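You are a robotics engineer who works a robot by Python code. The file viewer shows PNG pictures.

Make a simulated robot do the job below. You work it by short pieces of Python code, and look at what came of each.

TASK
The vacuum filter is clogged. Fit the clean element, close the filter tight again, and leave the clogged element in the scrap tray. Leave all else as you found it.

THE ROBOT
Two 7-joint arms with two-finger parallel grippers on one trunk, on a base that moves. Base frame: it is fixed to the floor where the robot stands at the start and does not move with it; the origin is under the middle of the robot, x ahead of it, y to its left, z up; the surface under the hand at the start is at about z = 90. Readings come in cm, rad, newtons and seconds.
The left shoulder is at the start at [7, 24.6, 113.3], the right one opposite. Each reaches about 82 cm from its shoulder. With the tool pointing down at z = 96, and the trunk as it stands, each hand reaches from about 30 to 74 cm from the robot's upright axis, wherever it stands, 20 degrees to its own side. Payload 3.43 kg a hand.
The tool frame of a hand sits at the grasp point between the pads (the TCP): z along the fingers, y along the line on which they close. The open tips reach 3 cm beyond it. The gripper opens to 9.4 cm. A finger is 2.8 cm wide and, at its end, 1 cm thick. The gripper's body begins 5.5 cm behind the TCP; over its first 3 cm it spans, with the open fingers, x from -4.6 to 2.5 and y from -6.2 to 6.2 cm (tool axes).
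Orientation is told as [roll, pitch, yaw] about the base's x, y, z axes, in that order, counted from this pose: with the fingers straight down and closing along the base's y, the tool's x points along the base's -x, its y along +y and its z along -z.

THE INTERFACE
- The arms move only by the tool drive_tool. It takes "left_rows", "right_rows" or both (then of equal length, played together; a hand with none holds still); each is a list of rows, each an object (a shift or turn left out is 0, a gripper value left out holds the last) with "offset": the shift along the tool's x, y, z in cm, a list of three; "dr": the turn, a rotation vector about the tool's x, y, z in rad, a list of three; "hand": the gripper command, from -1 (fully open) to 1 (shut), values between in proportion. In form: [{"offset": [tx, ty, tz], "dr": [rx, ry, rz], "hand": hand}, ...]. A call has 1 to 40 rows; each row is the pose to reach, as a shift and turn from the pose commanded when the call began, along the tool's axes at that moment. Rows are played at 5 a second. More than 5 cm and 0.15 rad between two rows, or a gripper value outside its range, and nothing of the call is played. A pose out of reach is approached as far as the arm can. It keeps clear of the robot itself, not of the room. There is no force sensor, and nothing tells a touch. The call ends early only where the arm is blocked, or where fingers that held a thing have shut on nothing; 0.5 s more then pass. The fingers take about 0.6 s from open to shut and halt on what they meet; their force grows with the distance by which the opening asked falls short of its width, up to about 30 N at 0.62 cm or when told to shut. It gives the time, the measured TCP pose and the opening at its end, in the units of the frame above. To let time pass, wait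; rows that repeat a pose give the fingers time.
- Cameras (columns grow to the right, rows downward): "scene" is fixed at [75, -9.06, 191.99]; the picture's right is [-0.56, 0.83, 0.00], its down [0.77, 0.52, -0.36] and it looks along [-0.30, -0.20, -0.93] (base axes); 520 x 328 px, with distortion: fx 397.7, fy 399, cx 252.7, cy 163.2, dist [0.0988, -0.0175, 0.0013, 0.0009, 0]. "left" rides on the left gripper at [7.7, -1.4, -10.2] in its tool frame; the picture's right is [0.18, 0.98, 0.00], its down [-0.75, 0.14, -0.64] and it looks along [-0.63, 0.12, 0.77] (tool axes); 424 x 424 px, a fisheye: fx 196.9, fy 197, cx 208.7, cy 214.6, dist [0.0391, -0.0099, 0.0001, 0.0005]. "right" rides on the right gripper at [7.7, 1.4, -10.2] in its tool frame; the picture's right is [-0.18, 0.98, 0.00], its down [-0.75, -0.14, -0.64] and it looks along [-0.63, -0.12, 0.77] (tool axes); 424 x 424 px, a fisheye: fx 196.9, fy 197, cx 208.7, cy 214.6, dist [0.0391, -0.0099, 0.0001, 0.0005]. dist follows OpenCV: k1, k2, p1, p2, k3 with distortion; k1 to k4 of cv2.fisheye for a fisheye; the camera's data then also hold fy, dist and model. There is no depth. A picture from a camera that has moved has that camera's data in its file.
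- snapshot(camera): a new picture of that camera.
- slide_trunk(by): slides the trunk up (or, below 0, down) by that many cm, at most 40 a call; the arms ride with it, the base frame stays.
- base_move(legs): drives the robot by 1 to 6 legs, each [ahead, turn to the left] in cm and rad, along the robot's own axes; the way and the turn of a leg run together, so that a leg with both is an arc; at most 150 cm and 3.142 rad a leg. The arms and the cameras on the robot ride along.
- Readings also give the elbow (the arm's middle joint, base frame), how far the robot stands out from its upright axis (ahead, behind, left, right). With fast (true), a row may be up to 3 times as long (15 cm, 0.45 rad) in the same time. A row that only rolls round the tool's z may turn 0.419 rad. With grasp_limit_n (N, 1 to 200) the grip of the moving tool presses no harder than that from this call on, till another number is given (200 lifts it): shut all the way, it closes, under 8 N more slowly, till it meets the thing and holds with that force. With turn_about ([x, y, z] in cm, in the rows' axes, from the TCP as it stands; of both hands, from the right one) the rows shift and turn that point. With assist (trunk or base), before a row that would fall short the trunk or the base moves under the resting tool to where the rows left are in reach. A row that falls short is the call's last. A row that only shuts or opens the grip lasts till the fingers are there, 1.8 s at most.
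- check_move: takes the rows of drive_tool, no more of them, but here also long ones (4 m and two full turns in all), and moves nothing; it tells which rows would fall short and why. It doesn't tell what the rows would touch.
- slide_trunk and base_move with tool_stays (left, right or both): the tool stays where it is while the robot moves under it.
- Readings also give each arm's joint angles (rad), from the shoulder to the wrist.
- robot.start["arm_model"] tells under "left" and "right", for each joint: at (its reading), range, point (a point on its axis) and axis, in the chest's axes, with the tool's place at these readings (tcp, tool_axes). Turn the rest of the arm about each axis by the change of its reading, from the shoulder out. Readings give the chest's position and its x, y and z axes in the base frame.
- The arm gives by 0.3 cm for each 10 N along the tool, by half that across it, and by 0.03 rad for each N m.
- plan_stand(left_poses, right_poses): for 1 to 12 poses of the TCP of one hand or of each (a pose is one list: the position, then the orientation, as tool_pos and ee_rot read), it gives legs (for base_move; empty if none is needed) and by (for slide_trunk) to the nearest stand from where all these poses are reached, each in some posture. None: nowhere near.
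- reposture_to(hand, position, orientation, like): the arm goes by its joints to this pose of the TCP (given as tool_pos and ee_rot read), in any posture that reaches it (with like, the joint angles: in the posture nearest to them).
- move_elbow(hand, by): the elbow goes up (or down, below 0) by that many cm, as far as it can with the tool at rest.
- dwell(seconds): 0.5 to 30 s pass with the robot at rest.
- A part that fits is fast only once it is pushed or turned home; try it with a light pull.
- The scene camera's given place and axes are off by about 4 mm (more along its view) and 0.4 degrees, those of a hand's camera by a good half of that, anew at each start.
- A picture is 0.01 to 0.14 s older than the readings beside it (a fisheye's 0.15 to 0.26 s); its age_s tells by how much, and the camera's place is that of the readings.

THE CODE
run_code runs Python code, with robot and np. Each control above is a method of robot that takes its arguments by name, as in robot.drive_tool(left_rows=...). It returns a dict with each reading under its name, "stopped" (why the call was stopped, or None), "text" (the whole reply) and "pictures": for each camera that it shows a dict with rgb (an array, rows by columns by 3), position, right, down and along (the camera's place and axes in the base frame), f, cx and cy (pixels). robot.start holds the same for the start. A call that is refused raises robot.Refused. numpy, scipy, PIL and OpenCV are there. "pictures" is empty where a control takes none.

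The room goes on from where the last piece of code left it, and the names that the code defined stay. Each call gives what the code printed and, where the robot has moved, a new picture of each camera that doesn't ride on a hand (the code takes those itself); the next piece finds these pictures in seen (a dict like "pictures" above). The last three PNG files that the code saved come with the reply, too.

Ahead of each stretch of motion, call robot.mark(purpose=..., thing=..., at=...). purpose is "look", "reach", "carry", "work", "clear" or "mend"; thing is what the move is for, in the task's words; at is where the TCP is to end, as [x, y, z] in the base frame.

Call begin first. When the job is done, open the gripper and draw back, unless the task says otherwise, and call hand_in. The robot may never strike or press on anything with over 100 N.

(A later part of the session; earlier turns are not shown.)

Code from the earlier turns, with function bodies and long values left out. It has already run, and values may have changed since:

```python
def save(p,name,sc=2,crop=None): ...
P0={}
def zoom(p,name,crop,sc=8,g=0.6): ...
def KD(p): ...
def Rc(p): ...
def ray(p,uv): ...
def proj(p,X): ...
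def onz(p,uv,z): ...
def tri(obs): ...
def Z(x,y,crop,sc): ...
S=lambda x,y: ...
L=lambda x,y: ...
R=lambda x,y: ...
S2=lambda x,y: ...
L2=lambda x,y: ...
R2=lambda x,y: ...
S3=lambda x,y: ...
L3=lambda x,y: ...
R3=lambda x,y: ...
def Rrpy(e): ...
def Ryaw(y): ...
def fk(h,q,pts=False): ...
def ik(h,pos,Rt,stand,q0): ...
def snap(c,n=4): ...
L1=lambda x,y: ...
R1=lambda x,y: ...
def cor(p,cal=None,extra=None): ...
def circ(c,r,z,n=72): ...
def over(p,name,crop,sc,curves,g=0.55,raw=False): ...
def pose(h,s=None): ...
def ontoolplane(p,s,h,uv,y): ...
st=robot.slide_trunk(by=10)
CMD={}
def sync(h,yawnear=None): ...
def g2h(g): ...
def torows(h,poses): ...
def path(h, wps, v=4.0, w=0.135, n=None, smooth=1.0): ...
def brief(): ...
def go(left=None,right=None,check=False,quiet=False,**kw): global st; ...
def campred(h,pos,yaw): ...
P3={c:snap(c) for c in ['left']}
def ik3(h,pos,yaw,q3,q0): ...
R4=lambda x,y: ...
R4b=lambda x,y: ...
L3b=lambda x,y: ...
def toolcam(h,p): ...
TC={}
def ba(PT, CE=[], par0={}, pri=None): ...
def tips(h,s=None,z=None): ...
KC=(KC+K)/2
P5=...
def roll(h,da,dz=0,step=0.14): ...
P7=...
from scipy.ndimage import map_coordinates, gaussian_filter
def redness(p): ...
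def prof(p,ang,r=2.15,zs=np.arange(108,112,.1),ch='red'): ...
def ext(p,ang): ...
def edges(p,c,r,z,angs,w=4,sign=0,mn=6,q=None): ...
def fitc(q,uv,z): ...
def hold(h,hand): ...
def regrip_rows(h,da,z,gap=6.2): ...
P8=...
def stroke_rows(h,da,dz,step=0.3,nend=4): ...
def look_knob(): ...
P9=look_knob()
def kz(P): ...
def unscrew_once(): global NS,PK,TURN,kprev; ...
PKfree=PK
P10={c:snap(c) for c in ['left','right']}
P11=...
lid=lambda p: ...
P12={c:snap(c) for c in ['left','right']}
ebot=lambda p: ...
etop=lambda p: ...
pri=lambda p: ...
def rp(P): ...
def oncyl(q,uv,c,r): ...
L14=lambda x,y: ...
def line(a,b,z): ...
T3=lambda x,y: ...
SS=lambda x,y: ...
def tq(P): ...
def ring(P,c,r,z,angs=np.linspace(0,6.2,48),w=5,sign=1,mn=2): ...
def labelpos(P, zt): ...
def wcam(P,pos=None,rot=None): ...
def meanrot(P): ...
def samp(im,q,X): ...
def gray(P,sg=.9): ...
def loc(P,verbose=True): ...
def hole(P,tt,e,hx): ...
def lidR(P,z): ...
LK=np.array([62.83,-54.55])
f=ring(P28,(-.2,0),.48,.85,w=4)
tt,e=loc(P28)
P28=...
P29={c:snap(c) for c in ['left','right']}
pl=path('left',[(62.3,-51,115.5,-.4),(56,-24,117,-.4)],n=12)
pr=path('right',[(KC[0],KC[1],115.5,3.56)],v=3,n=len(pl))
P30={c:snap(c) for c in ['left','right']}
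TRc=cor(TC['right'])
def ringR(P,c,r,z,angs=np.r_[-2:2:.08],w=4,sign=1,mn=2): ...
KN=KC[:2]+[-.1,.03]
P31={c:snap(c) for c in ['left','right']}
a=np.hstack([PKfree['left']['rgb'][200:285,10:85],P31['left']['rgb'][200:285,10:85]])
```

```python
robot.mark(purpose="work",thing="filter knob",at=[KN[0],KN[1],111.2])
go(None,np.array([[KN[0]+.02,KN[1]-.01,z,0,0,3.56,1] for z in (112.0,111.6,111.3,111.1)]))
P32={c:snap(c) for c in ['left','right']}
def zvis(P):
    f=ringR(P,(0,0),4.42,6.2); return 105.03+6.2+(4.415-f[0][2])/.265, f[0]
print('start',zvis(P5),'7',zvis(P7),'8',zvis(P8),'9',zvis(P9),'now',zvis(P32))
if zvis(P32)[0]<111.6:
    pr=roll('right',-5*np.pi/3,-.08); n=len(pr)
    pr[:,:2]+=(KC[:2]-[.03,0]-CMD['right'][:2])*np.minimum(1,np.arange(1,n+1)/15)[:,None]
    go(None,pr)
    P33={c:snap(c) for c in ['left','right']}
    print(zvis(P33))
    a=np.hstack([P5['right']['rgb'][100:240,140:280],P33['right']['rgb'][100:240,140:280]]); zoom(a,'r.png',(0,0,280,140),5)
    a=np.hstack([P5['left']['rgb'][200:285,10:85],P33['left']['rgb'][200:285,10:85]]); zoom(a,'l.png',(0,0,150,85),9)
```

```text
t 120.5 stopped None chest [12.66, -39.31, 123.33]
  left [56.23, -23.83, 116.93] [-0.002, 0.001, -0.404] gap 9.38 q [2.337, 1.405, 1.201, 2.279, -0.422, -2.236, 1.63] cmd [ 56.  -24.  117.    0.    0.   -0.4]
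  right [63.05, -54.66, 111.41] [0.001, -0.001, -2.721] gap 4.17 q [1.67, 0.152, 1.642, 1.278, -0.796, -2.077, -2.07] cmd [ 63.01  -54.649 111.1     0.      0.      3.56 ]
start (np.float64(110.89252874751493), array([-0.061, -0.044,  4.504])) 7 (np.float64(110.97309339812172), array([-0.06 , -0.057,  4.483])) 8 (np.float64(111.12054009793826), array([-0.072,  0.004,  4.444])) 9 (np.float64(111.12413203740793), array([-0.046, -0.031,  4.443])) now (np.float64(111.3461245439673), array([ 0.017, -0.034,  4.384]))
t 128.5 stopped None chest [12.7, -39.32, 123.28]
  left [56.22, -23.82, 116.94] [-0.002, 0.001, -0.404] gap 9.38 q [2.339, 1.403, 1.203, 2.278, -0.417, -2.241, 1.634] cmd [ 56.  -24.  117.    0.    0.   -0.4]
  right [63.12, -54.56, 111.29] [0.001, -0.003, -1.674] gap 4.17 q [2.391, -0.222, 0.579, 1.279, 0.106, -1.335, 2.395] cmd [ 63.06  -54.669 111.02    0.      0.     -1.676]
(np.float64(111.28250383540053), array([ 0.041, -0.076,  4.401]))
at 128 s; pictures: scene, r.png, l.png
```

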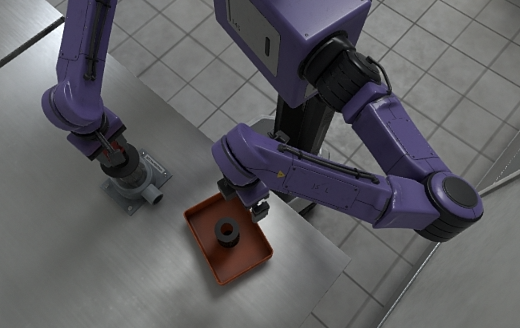

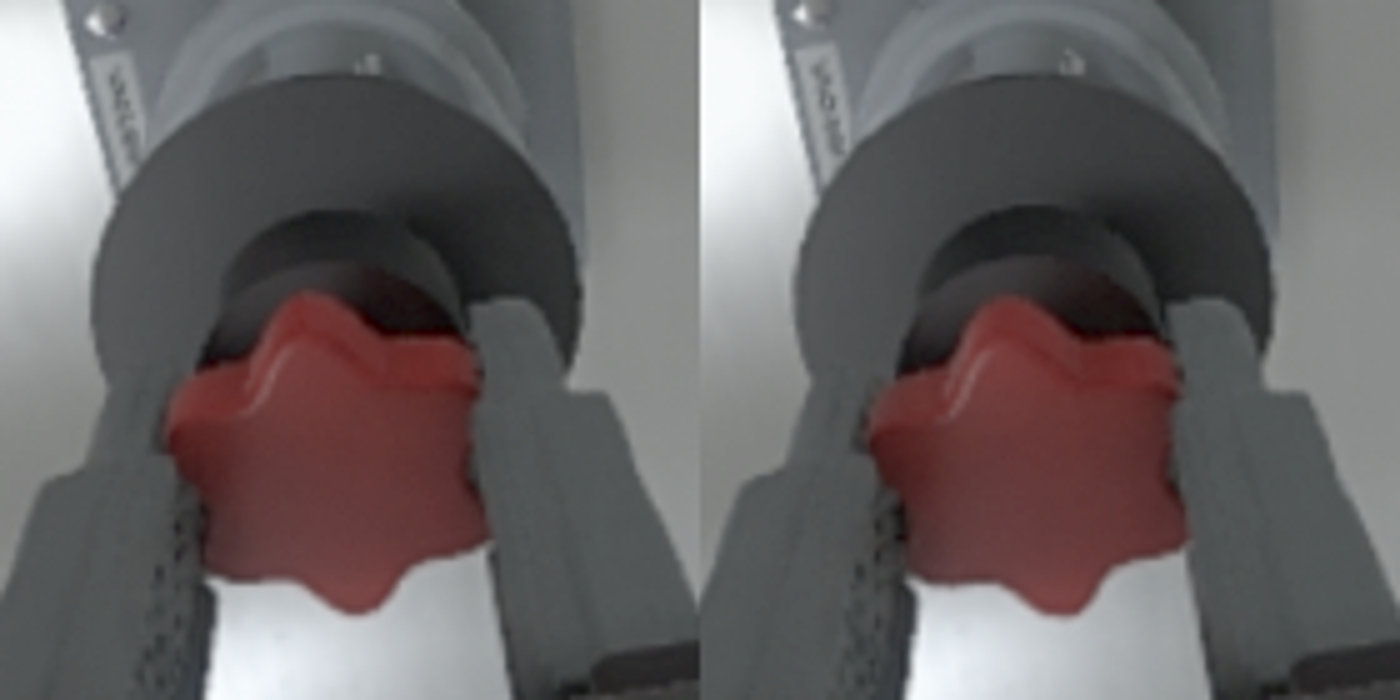

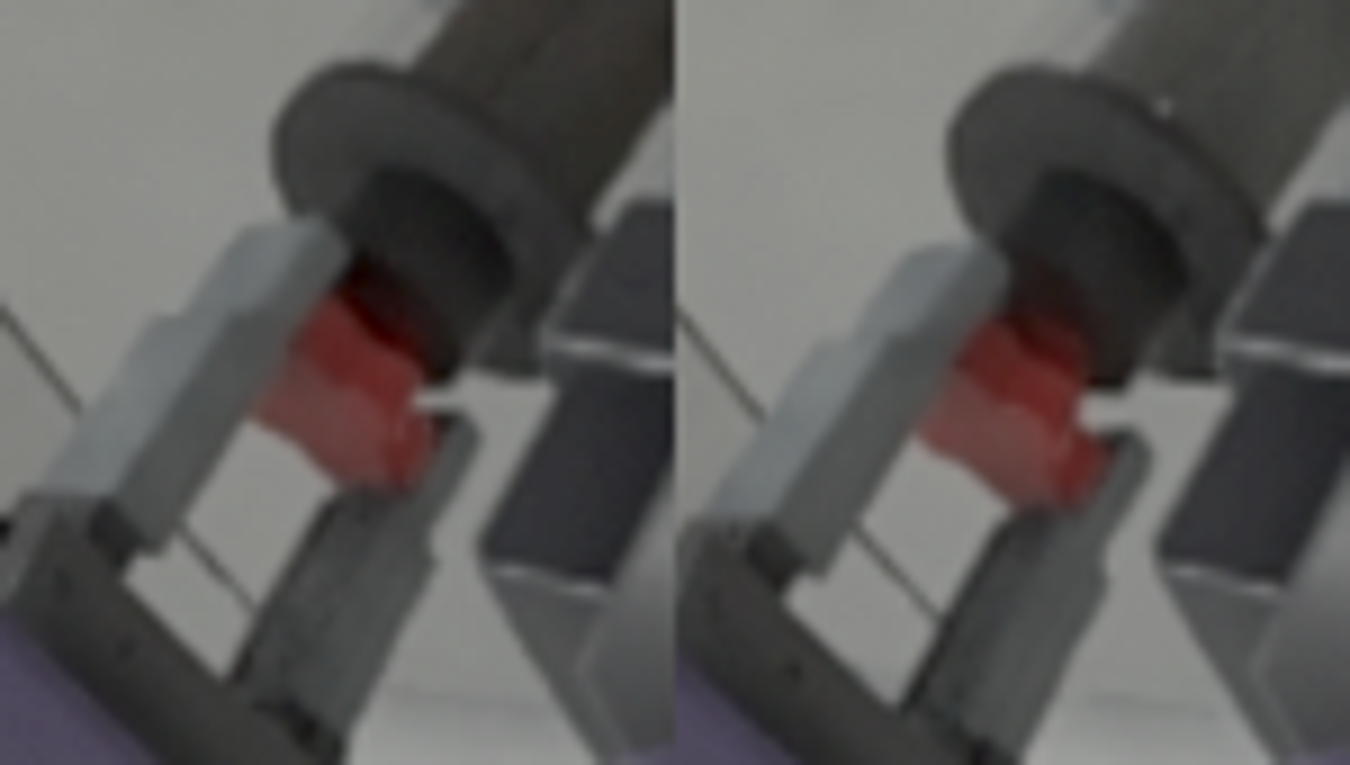

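```python
KN=CMD['right'][:2].copy()
go(None,np.array([[KN[0],KN[1],111.6,0,0,-1.676,1]]))
P34={c:snap(c) for c in ['left','right']}
print(zvis(P34))
```

```text
t 129.0 stopped None chest [12.81, -39.49, 123.26]
  left [56.29, -23.93, 116.89] [-0.002, 0.003, -0.404] gap 9.38 q [2.34, 1.403, 1.203, 2.278, -0.415, -2.241, 1.634] cmd [ 56.  -24.  117.    0.    0.   -0.4]
  right [63.13, -54.56, 111.29] [-0.001, -0.003, -1.675] gap 4.17 q [2.398, -0.222, 0.579, 1.285, 0.11, -1.335, 2.396] cmd [ 63.06  -54.669 111.6     0.      0.     -1.676]
(np.float64(111.29183361027286), array([ 0.048, -0.068,  4.399]))
at 129 s; pictures: scene
```

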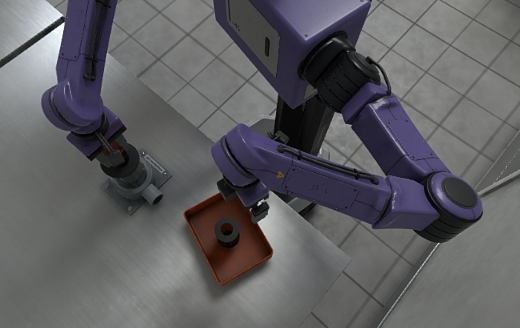

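```python
NT=1
def screw_once(da=-5*np.pi/3):
    global NT,PK
    z=111.39-0.104*NT
    robot.mark(purpose="reach",thing="filter knob",at=[KN[0],KN[1],z])
    if go(None,regrip_rows('right',5*np.pi/3,z),quiet=True): return 'stop'
    robot.mark(purpose="work",thing="filter knob",at=[KN[0],KN[1],z-.1])
    if go(None,stroke_rows('right',da,0.02*da,nend=2),quiet=True): return 'stop'
    NT+=1
    PK={c:snap(c) for c in ['left','right']}
    lag=(st['right_ee_rot'][2]-CMD['right'][5]+np.pi)%(2*np.pi)-np.pi
    print(NT,zvis(PK),st['right_tool_pos'],'lag',round(lag,3),'gap',st['right_finger_gap'])
    a=np.hstack([P5['right']['rgb'][100:240,140:280],PK['right']['rgb'][100:240,140:280]]); zoom(a,'r.png',(0,0,280,140),5)
    a=np.hstack([P5['left']['rgb'][200:285,10:85],PK['left']['rgb'][200:285,10:85]]); zoom(a,'l.png',(0,0,150,85),9)
    return 'odd' if abs(lag)>.015 or abs(st['right_finger_gap']-4.18)>.1 else None
for i in range(2):
    res=screw_once(); print(res)
    if res: break
```

```text
2 (np.float64(111.25155713539905), array([ 0.019, -0.071,  4.409])) [63.1, -54.61, 111.34] lag -0.001 gap 4.16
None
3 (np.float64(111.1008520195018), array([ 0.019, -0.081,  4.449])) [63.15, -54.64, 111.22] lag -0.006 gap 4.18
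None
at 146 s; pictures: scene, r.png, l.png
```

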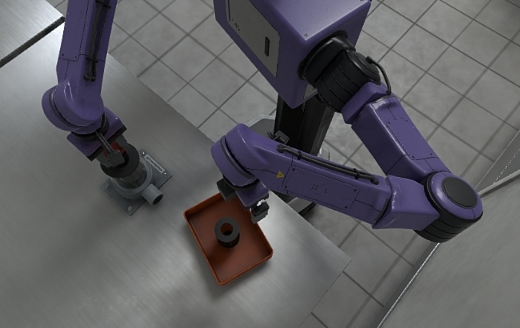

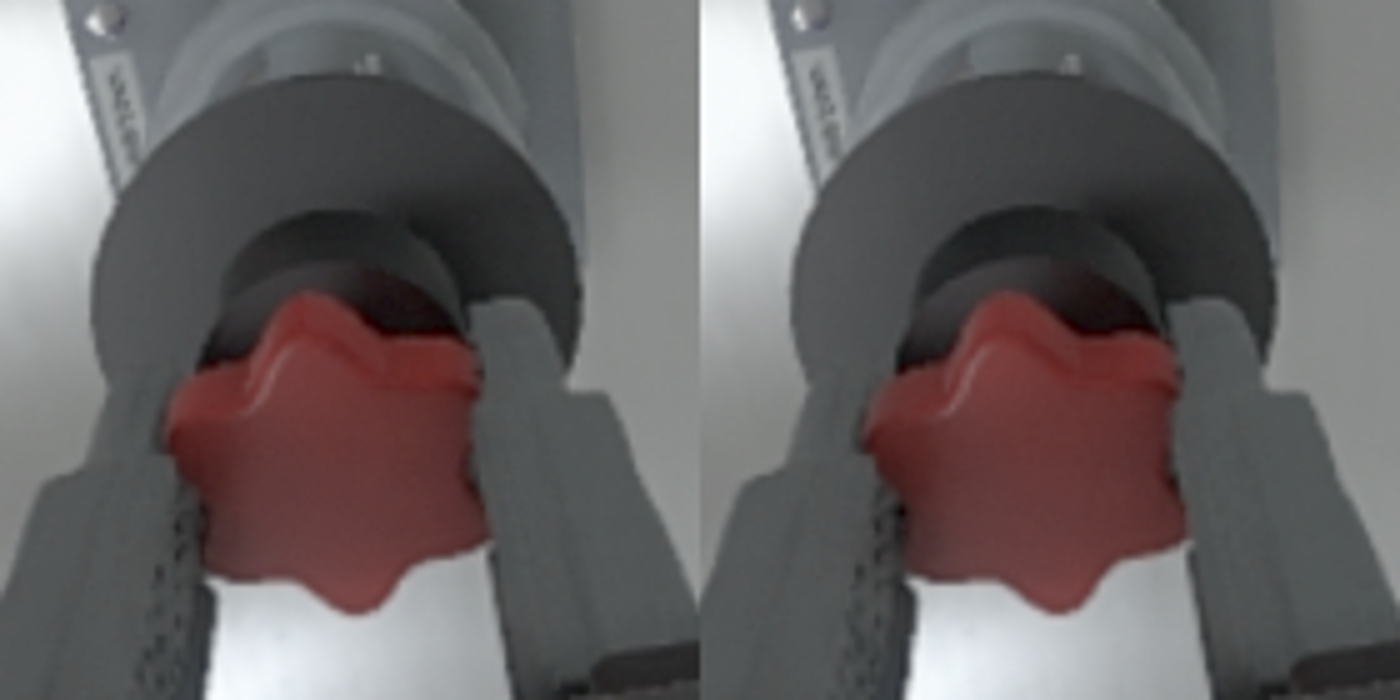

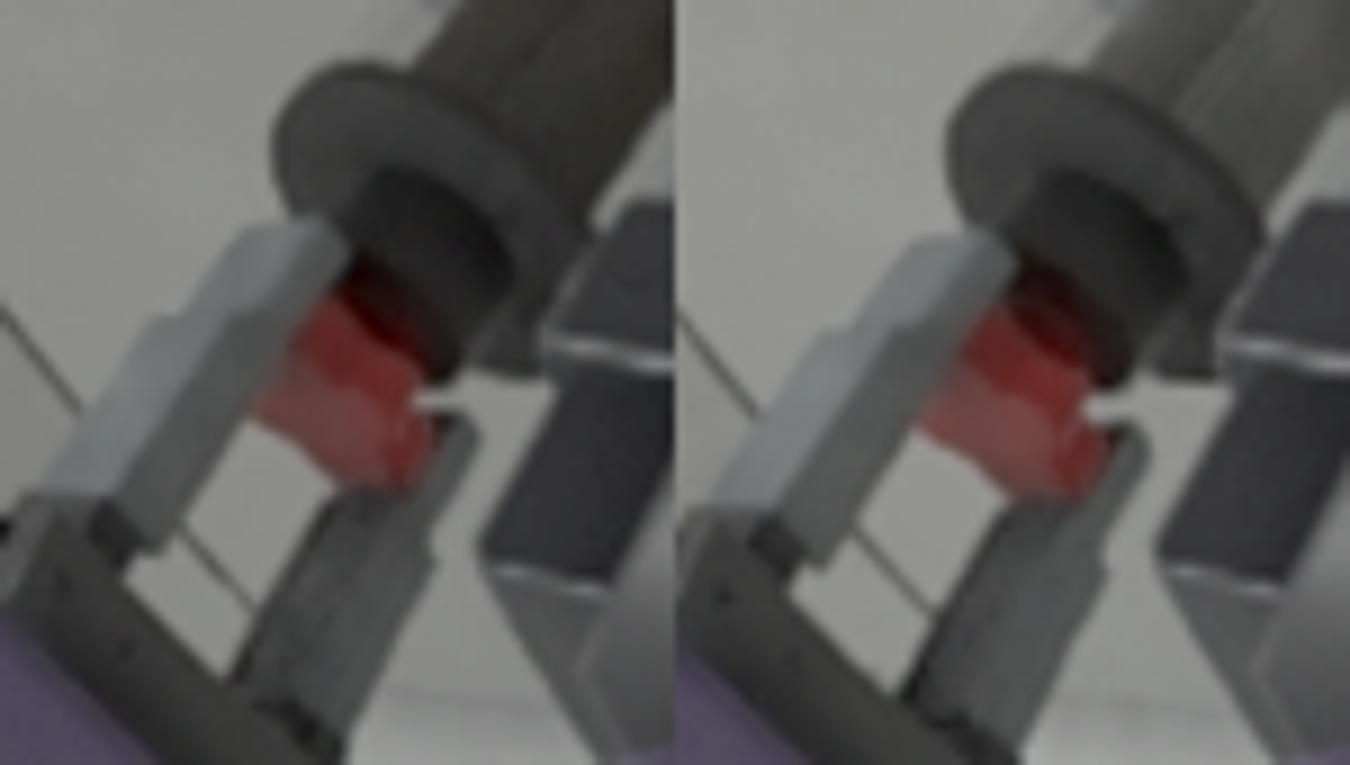

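```python
print(screw_once()); brief()
```

```text
4 (np.float64(111.05129921098464), array([-0.086, -0.094,  4.462])) [63.12, -54.57, 111.07] lag -0.002 gap 4.16
None
t 154.6 stopped None chest [12.48, -39.34, 123.31]
  left [56.1, -23.93, 116.83] [-0.002, 0.001, -0.404] gap 9.38 q [2.337, 1.403, 1.203, 2.279, -0.419, -2.239, 1.632] cmd [ 56.  -24.  117.    0.    0.   -0.4]
  right [63.12, -54.57, 111.07] [0.002, -0.001, -1.678] gap 4.16 q [2.388, -0.223, 0.581, 1.283, 0.099, -1.326, 2.398] cmd [ 63.06  -54.669 110.973   0.      0.     -1.676]
at 155 s; pictures: scene, r.png, l.png
```

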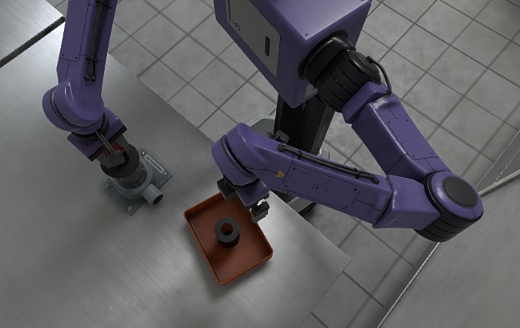

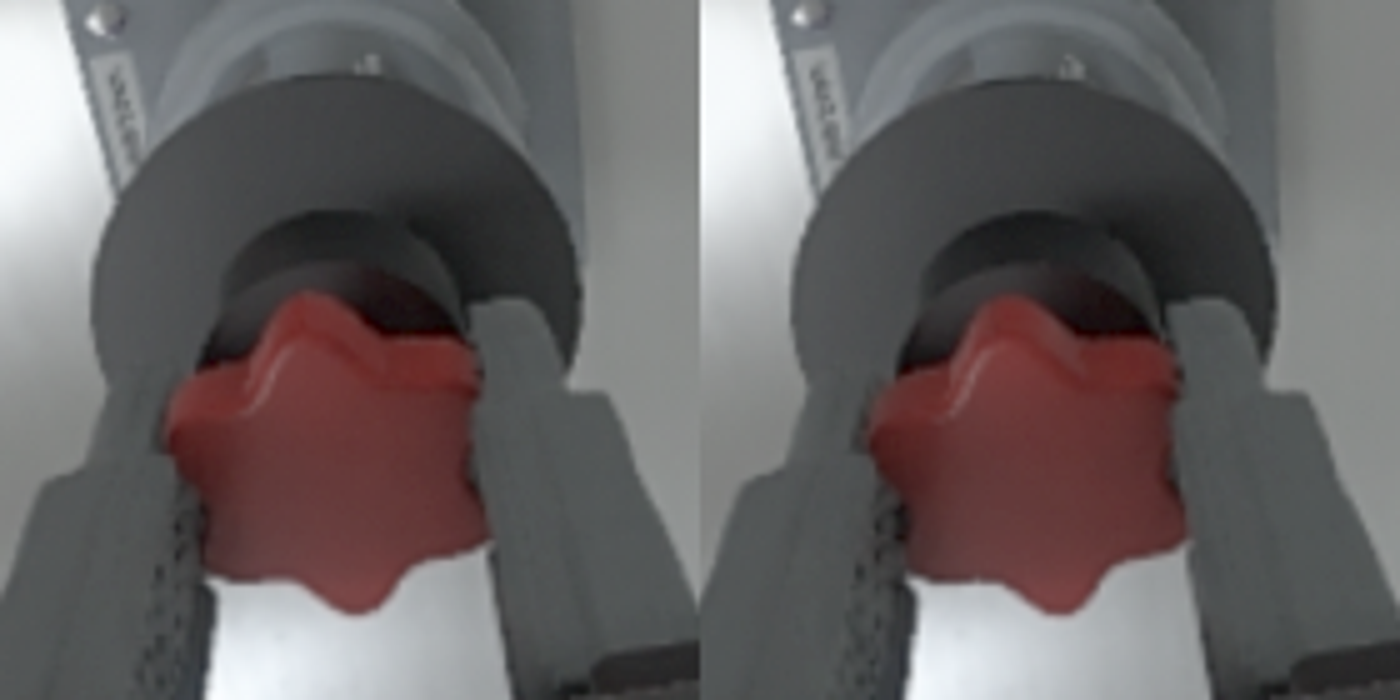

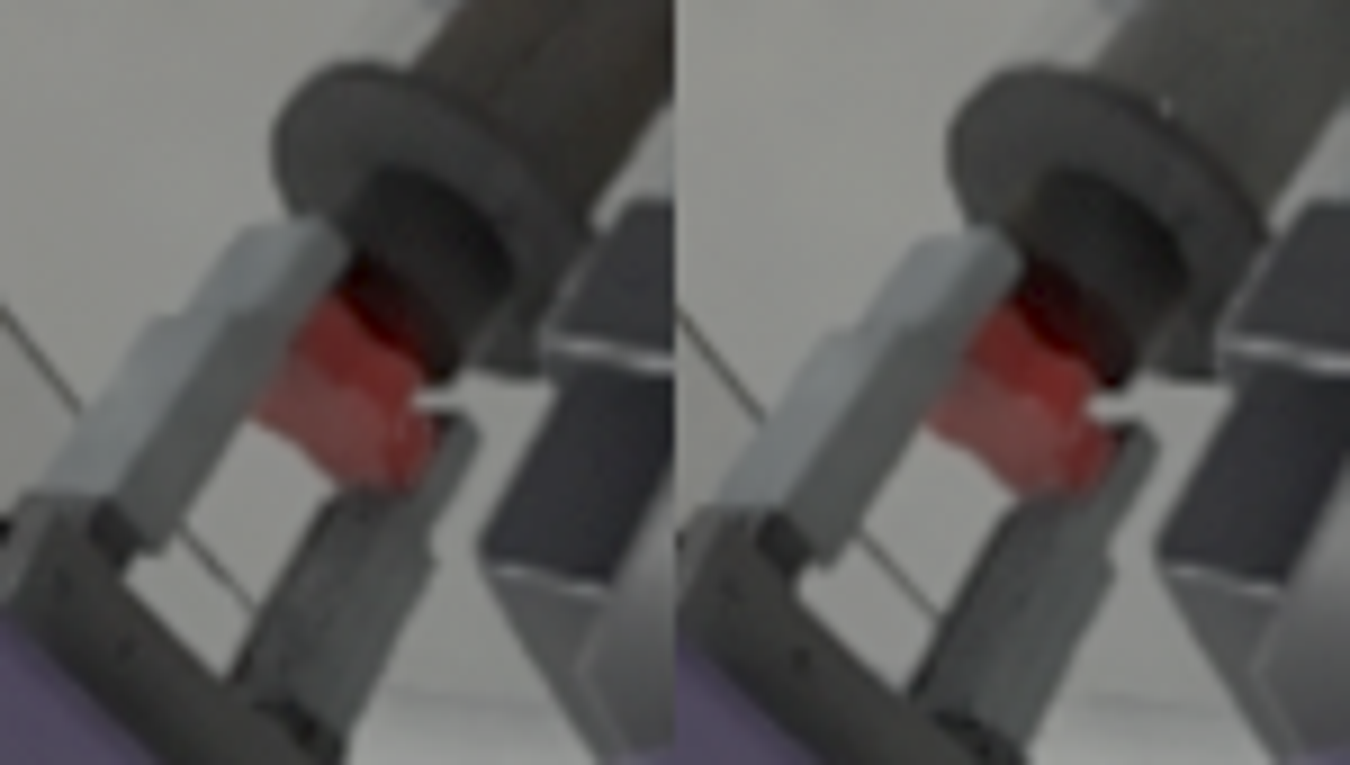

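```python
def knobang(P):
    im=redness(P['right']); a=np.radians(np.arange(0,360,2)); rs=np.arange(1.7,2.7,.05)
    A,Rr=np.meshgrid(a,rs); u=proj(TRc,np.c_[(Rr*np.cos(A)).ravel(),(Rr*np.sin(A)).ravel(),np.full(A.size,1.1)])
    v=(map_coordinates(im,[u[:,1],u[:,0]],order=1).reshape(A.shape)>.1).sum(0); m=np.abs(a-np.pi)<.5
    w=v[m]-v[m].min(); return float(np.degrees((a[m]*w).sum()/w.sum()))
def status():
    global PK
    PK={c:snap(c) for c in ['left','right']}
    lag=(st['right_ee_rot'][2]-CMD['right'][5]+np.pi)%(2*np.pi)-np.pi
    print('turned',round(np.degrees(3.56-CMD['right'][5])),'lag',round(lag,3),'gap',st['right_finger_gap'],'knob ang',round(knobang(PK),1),'z',round(zvis(PK)[0],2))
    return lag>.012 or st['right_finger_gap']>4.27 or st['stopped']
status()
res=screw_once(-np.radians(190)); 
if not res and not status():
    for i in range(5):
        go(None,roll('right',-np.radians(24),-.008),quiet=True)
        if status(): break
a=np.hstack([P5['right']['rgb'][100:240,140:280],PK['right']['rgb'][100:240,140:280]]); zoom(a,'r.png',(0,0,280,140),5)
a=np.hstack([P5['left']['rgb'][200:285,10:85],PK['left']['rgb'][200:285,10:85]]); zoom(a,'l.png',(0,0,150,85),9)
brief()
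```

```text
turned 300 lag -0.002 gap 4.16 knob ang 181.7 z 111.05
5 (np.float64(110.9059806537381), array([-0.004, -0.014,  4.501])) [63.15, -54.64, 110.85] lag 0.001 gap 4.14
turned 190 lag 0.001 gap 4.14 knob ang 182.5 z 110.9
turned 214 lag 0.001 gap 4.14 knob ang 182.2 z 110.93
turned 238 lag -0.001 gap 4.14 knob ang 182.5 z 110.93
turned 262 lag 0.014 gap 4.14 knob ang 182.3 z 110.93
t 165.2 stopped None chest [12.68, -39.4, 123.29]
  left [56.19, -24.05, 116.9] [-0.002, 0.003, -0.404] gap 9.38 q [2.337, 1.403, 1.203, 2.279, -0.419, -2.239, 1.632] cmd [ 56.  -24.  117.    0.    0.   -0.4]
  right [63.08, -54.5, 111.0] [0.001, -0.005, -0.999] gap 4.14 q [2.316, -0.127, 0.71, 1.288, -0.086, -1.368, 1.841] cmd [ 63.06  -54.669 110.884   0.      0.     -1.013]
at 165 s; pictures: scene, r.png, l.png
```

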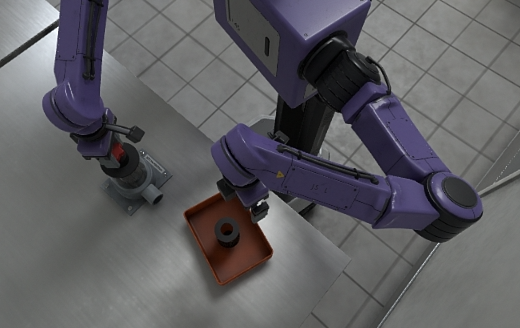

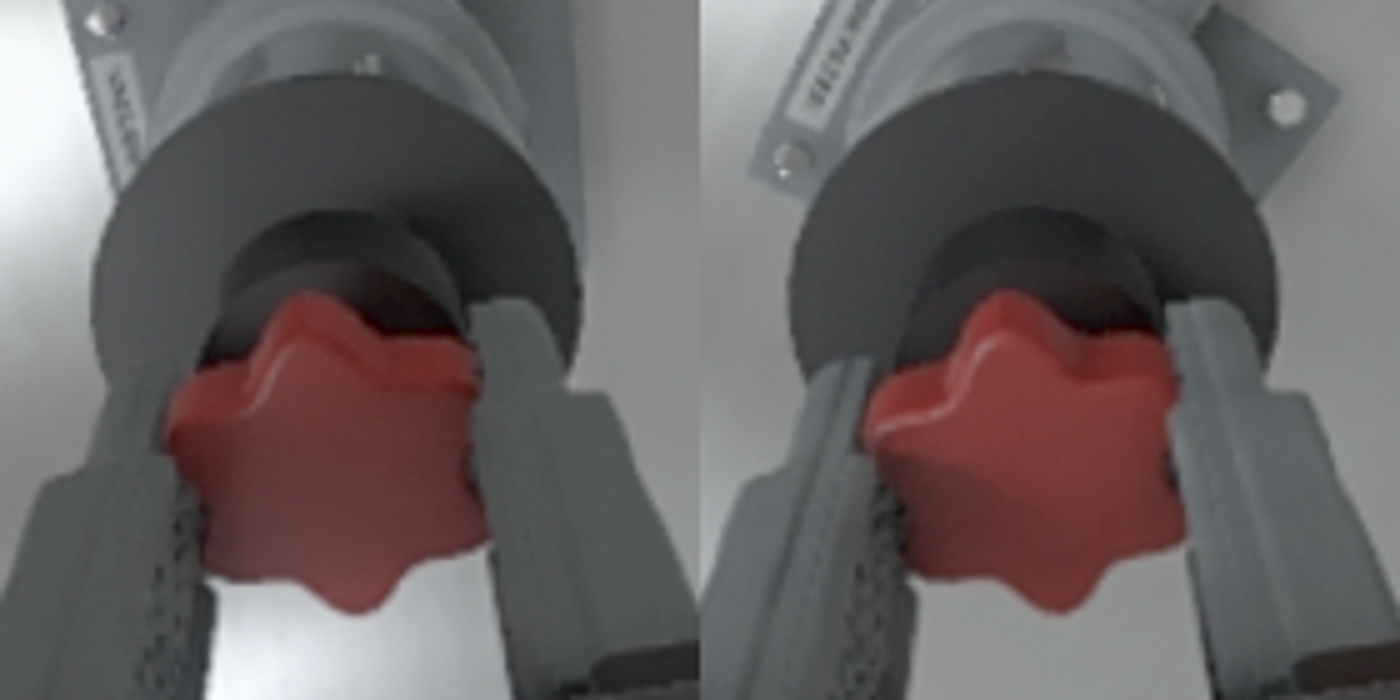

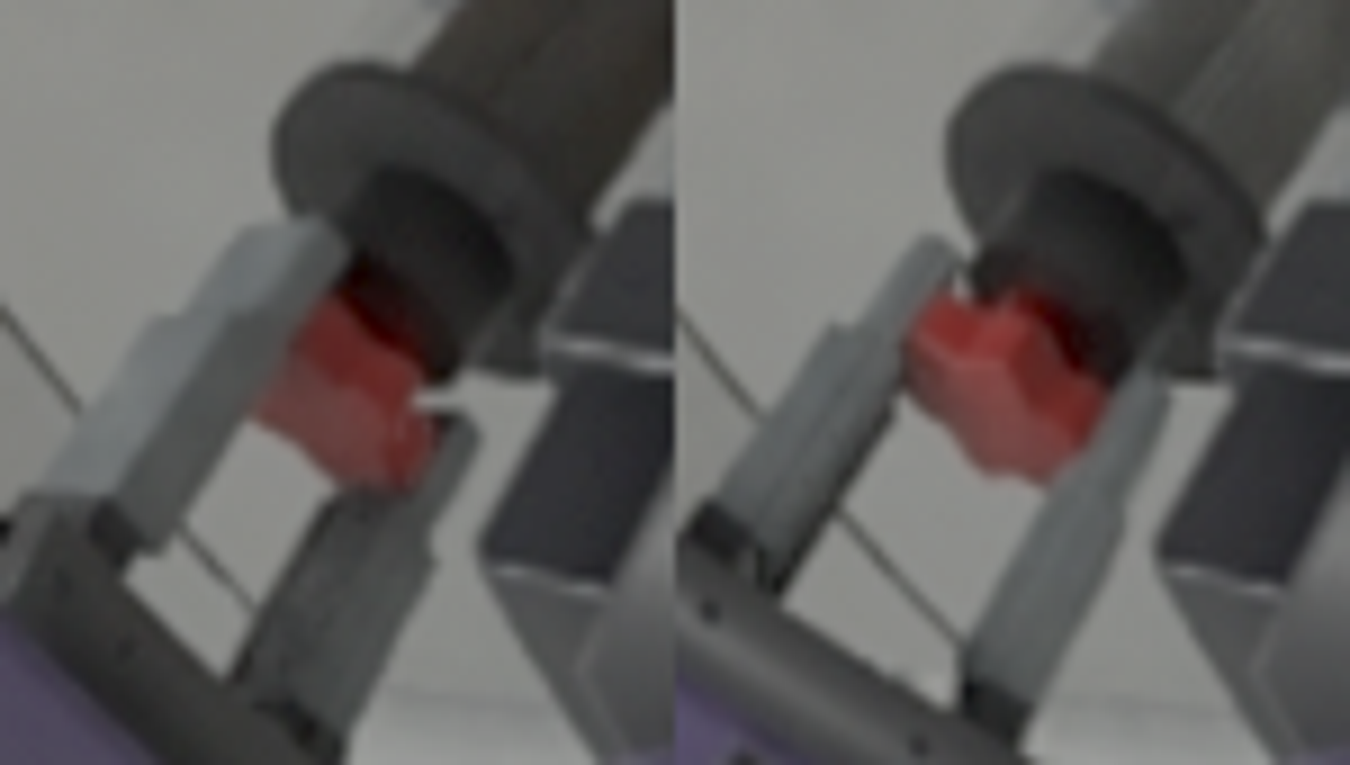

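```python
def lag(): return (st['right_ee_rot'][2]-CMD['right'][5]+np.pi)%(2*np.pi)-np.pi
for i in range(4):
    go(None,roll('right',-np.radians(8),0),quiet=True)
    status()
    if lag()>.03 or st['right_finger_gap']>4.25 or abs(knobang(PK)-182.3)>2.5 or st['stopped']: break
a=np.hstack([P5['right']['rgb'][100:240,140:280],PK['right']['rgb'][100:240,140:280]]); zoom(a,'r.png',(0,0,280,140),5)
brief()
```

```text
turned 270 lag 0.023 gap 4.14 knob ang 182.0 z 110.94
turned 278 lag 0.035 gap 4.17 knob ang 181.3 z 110.93
t 166.7 stopped None chest [12.61, -39.39, 123.34]
  left [56.14, -24.07, 116.92] [-0.002, 0.003, -0.404] gap 9.38 q [2.335, 1.405, 1.203, 2.279, -0.422, -2.238, 1.632] cmd [ 56.  -24.  117.    0.    0.   -0.4]
  right [63.05, -54.48, 111.0] [-0.001, -0.003, -1.257] gap 4.17 q [2.337, -0.159, 0.668, 1.285, -0.03, -1.353, 2.063] cmd [ 63.06  -54.669 110.884   0.      0.     -1.292]
at 167 s; pictures: scene, r.png
```

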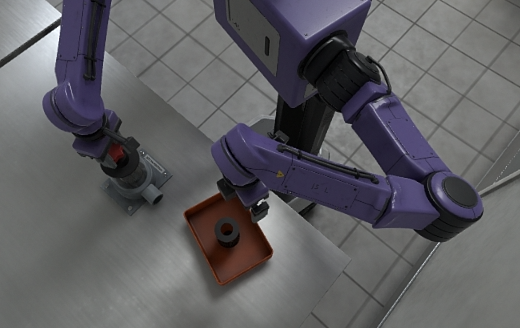

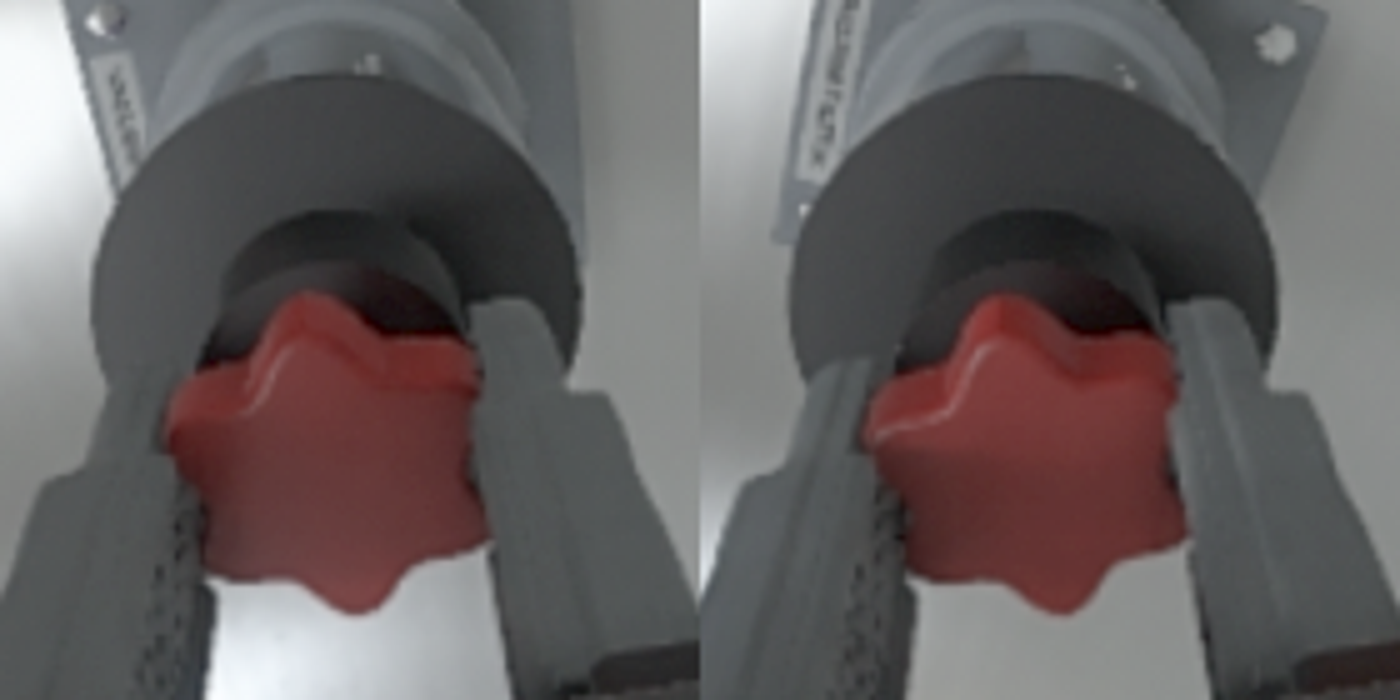

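```python
go(None,roll('right',-np.radians(7),0),quiet=True)
status()
a=np.hstack([P5['right']['rgb'][100:240,140:280],PK['right']['rgb'][100:240,140:280]]); zoom(a,'r.png',(0,0,280,140),5)
brief()
```

```text
turned 285 lag 0.037 gap 4.21 knob ang 180.7 z 110.95
t 167.4 stopped None chest [12.56, -39.35, 123.34]
  left [56.15, -23.94, 116.94] [-0.002, 0.001, -0.404] gap 9.38 q [2.335, 1.405, 1.203, 2.279, -0.422, -2.236, 1.63] cmd [ 56.  -24.  117.    0.    0.   -0.4]
  right [63.05, -54.46, 111.0] [-0.002, -0.004, -1.377] gap 4.21 q [2.351, -0.178, 0.641, 1.281, 0.009, -1.344, 2.157] cmd [ 63.06  -54.669 110.884   0.      0.     -1.414]
at 167 s; pictures: scene, r.png
```

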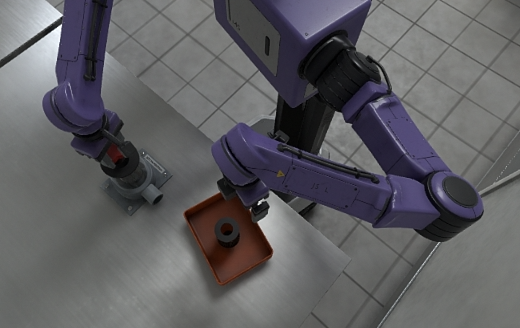

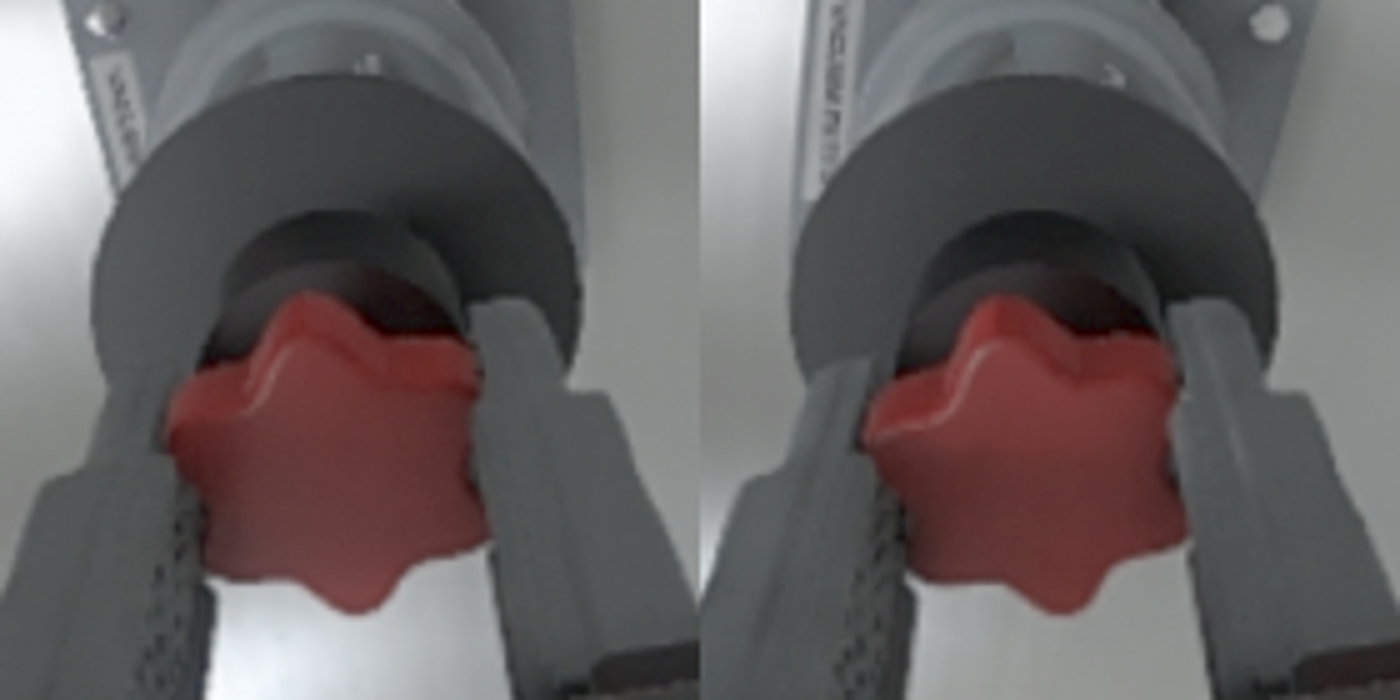

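```python
robot.mark(purpose="clear",thing="filter knob",at=[55,-74,124])
yw=-1.378
go(None,np.array([[KN[0],KN[1],110.9,0,0,yw,g2h(6.5)]]),quiet=True)
pr=path('right',[(KN[0],KN[1],117,yw,-1,2.5),(55,-74,124,-1.1)],v=3.5)
r=robot.check_move(right_rows=torows('right',pr)); print(r['text'],st['right_finger_gap'])
if r['text'].startswith('every') and st['right_finger_gap']>5.5:
    go(None,pr)
    PF={c:snap(c) for c in ['left','right','scene']}
    a=np.hstack([P3['left']['rgb'][145:265,25:120],PF['left']['rgb'][145:265,25:120]]); zoom(a,'l.png',(0,0,190,120),8)
    a=np.hstack([P0['scene']['rgb'][125:300,85:345],PF['scene']['rgb'][125:300,85:345]]); zoom(a,'s.png',(0,0,520,175),3,.8)
    save(PF['left'],'l2.png')
```

```text
every row is in reach 6.49
t 170.9 stopped None chest [12.58, -39.36, 123.31]
  left [56.18, -23.95, 116.93] [-0.002, 0.001, -0.404] gap 9.38 q [2.337, 1.405, 1.203, 2.279, -0.421, -2.238, 1.632] cmd [ 56.  -24.  117.    0.    0.   -0.4]
  right [55.04, -73.94, 124.14] [0.003, -0.001, -1.097] gap 9.3 q [2.66, 0.374, 0.579, 1.534, -0.061, -1.66, 1.782] cmd [ 55.  -74.  124.    0.    0.   -1.1]
at 171 s; pictures: scene, l.png, s.png, l2.png
```

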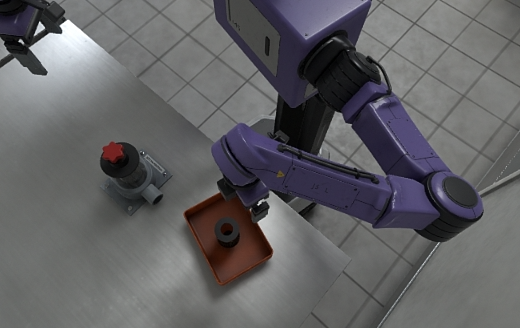

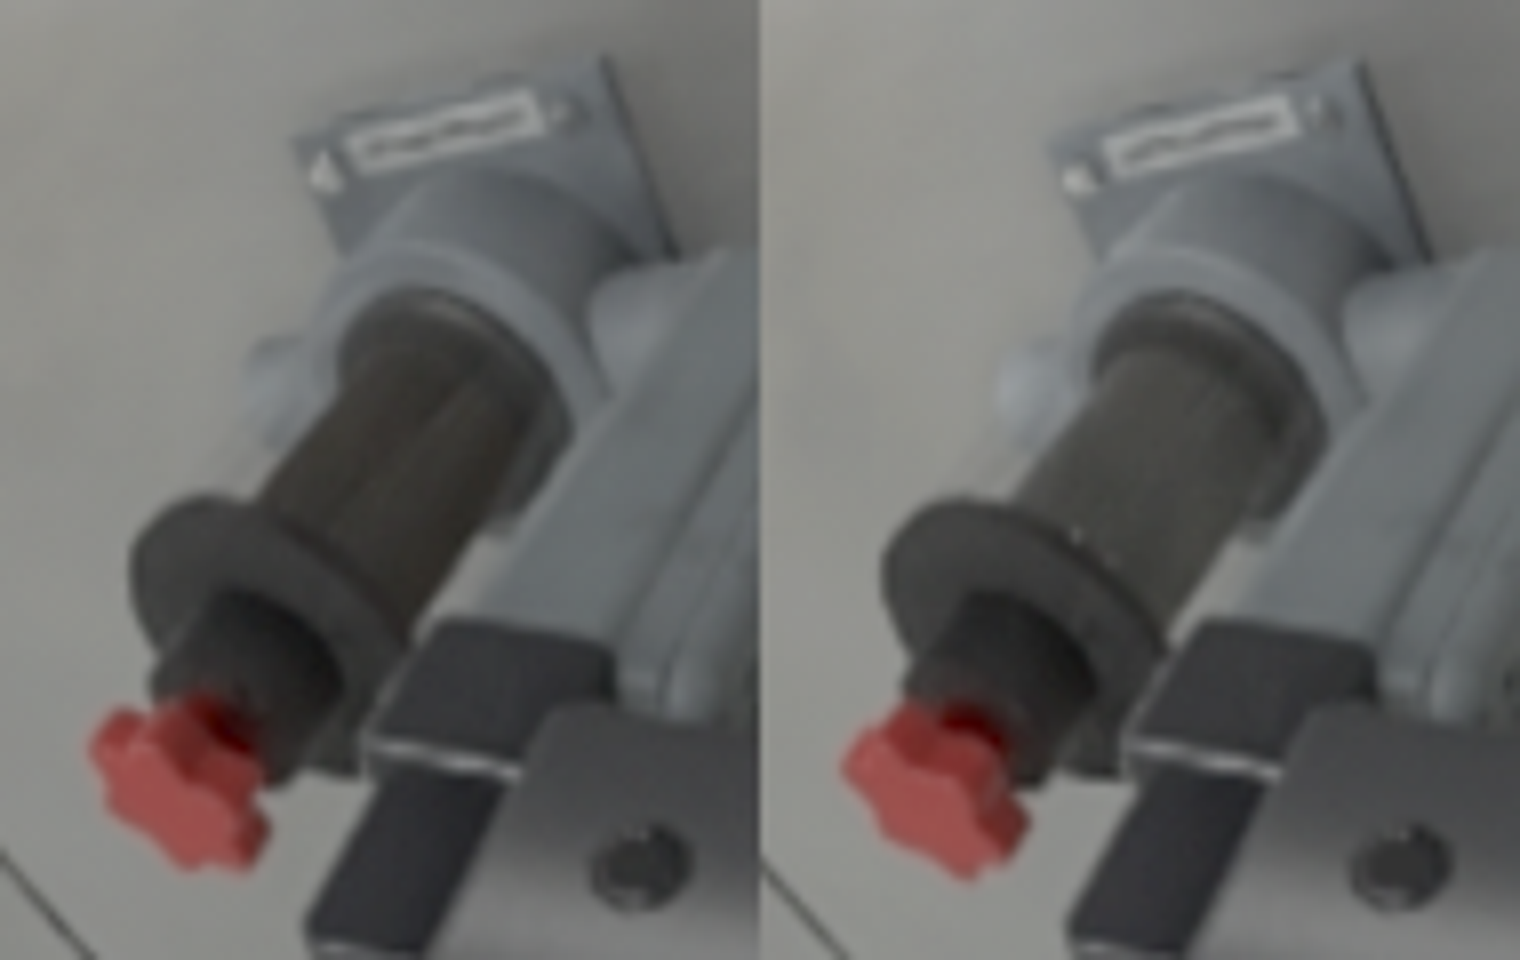

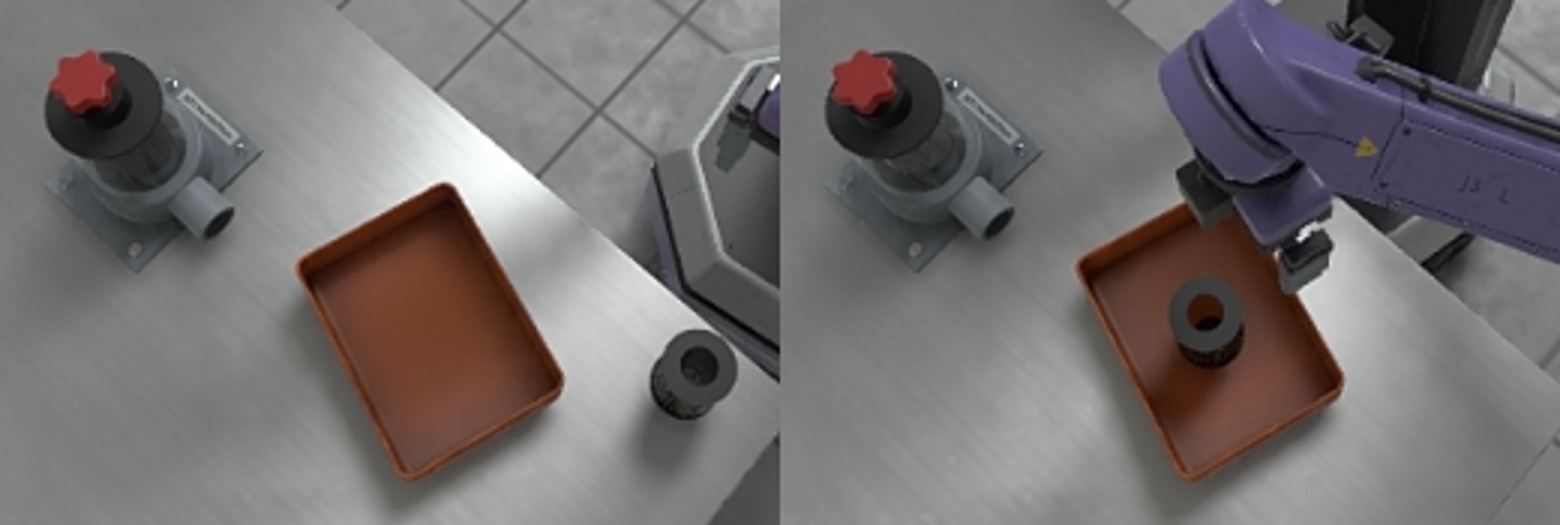

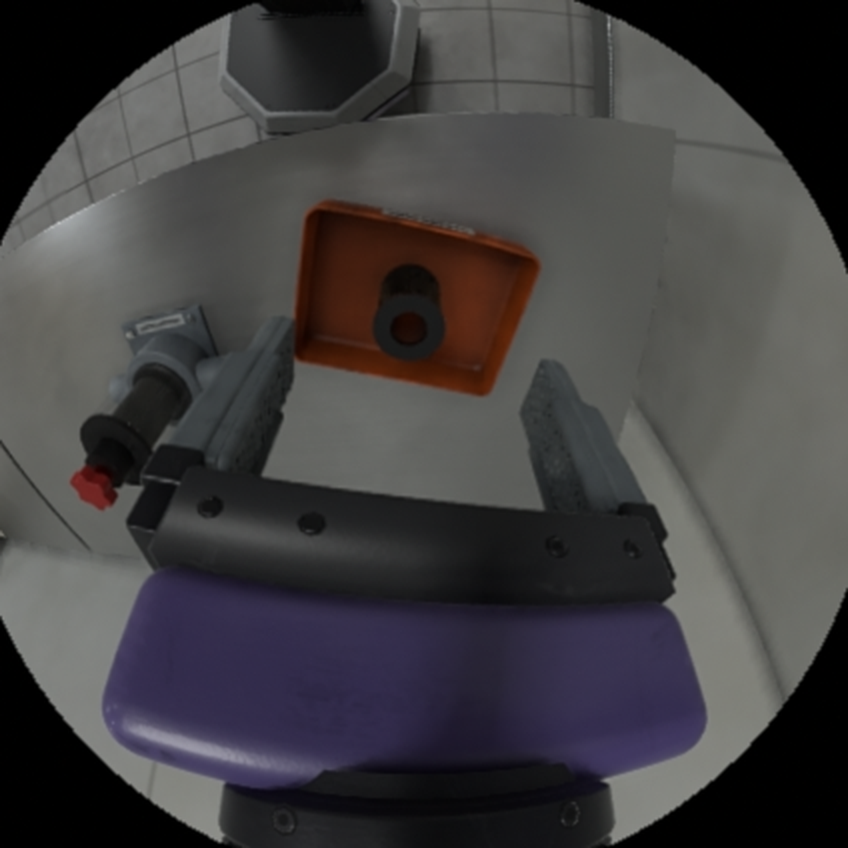

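Request:
hand_in()

```text
Handed in.
```

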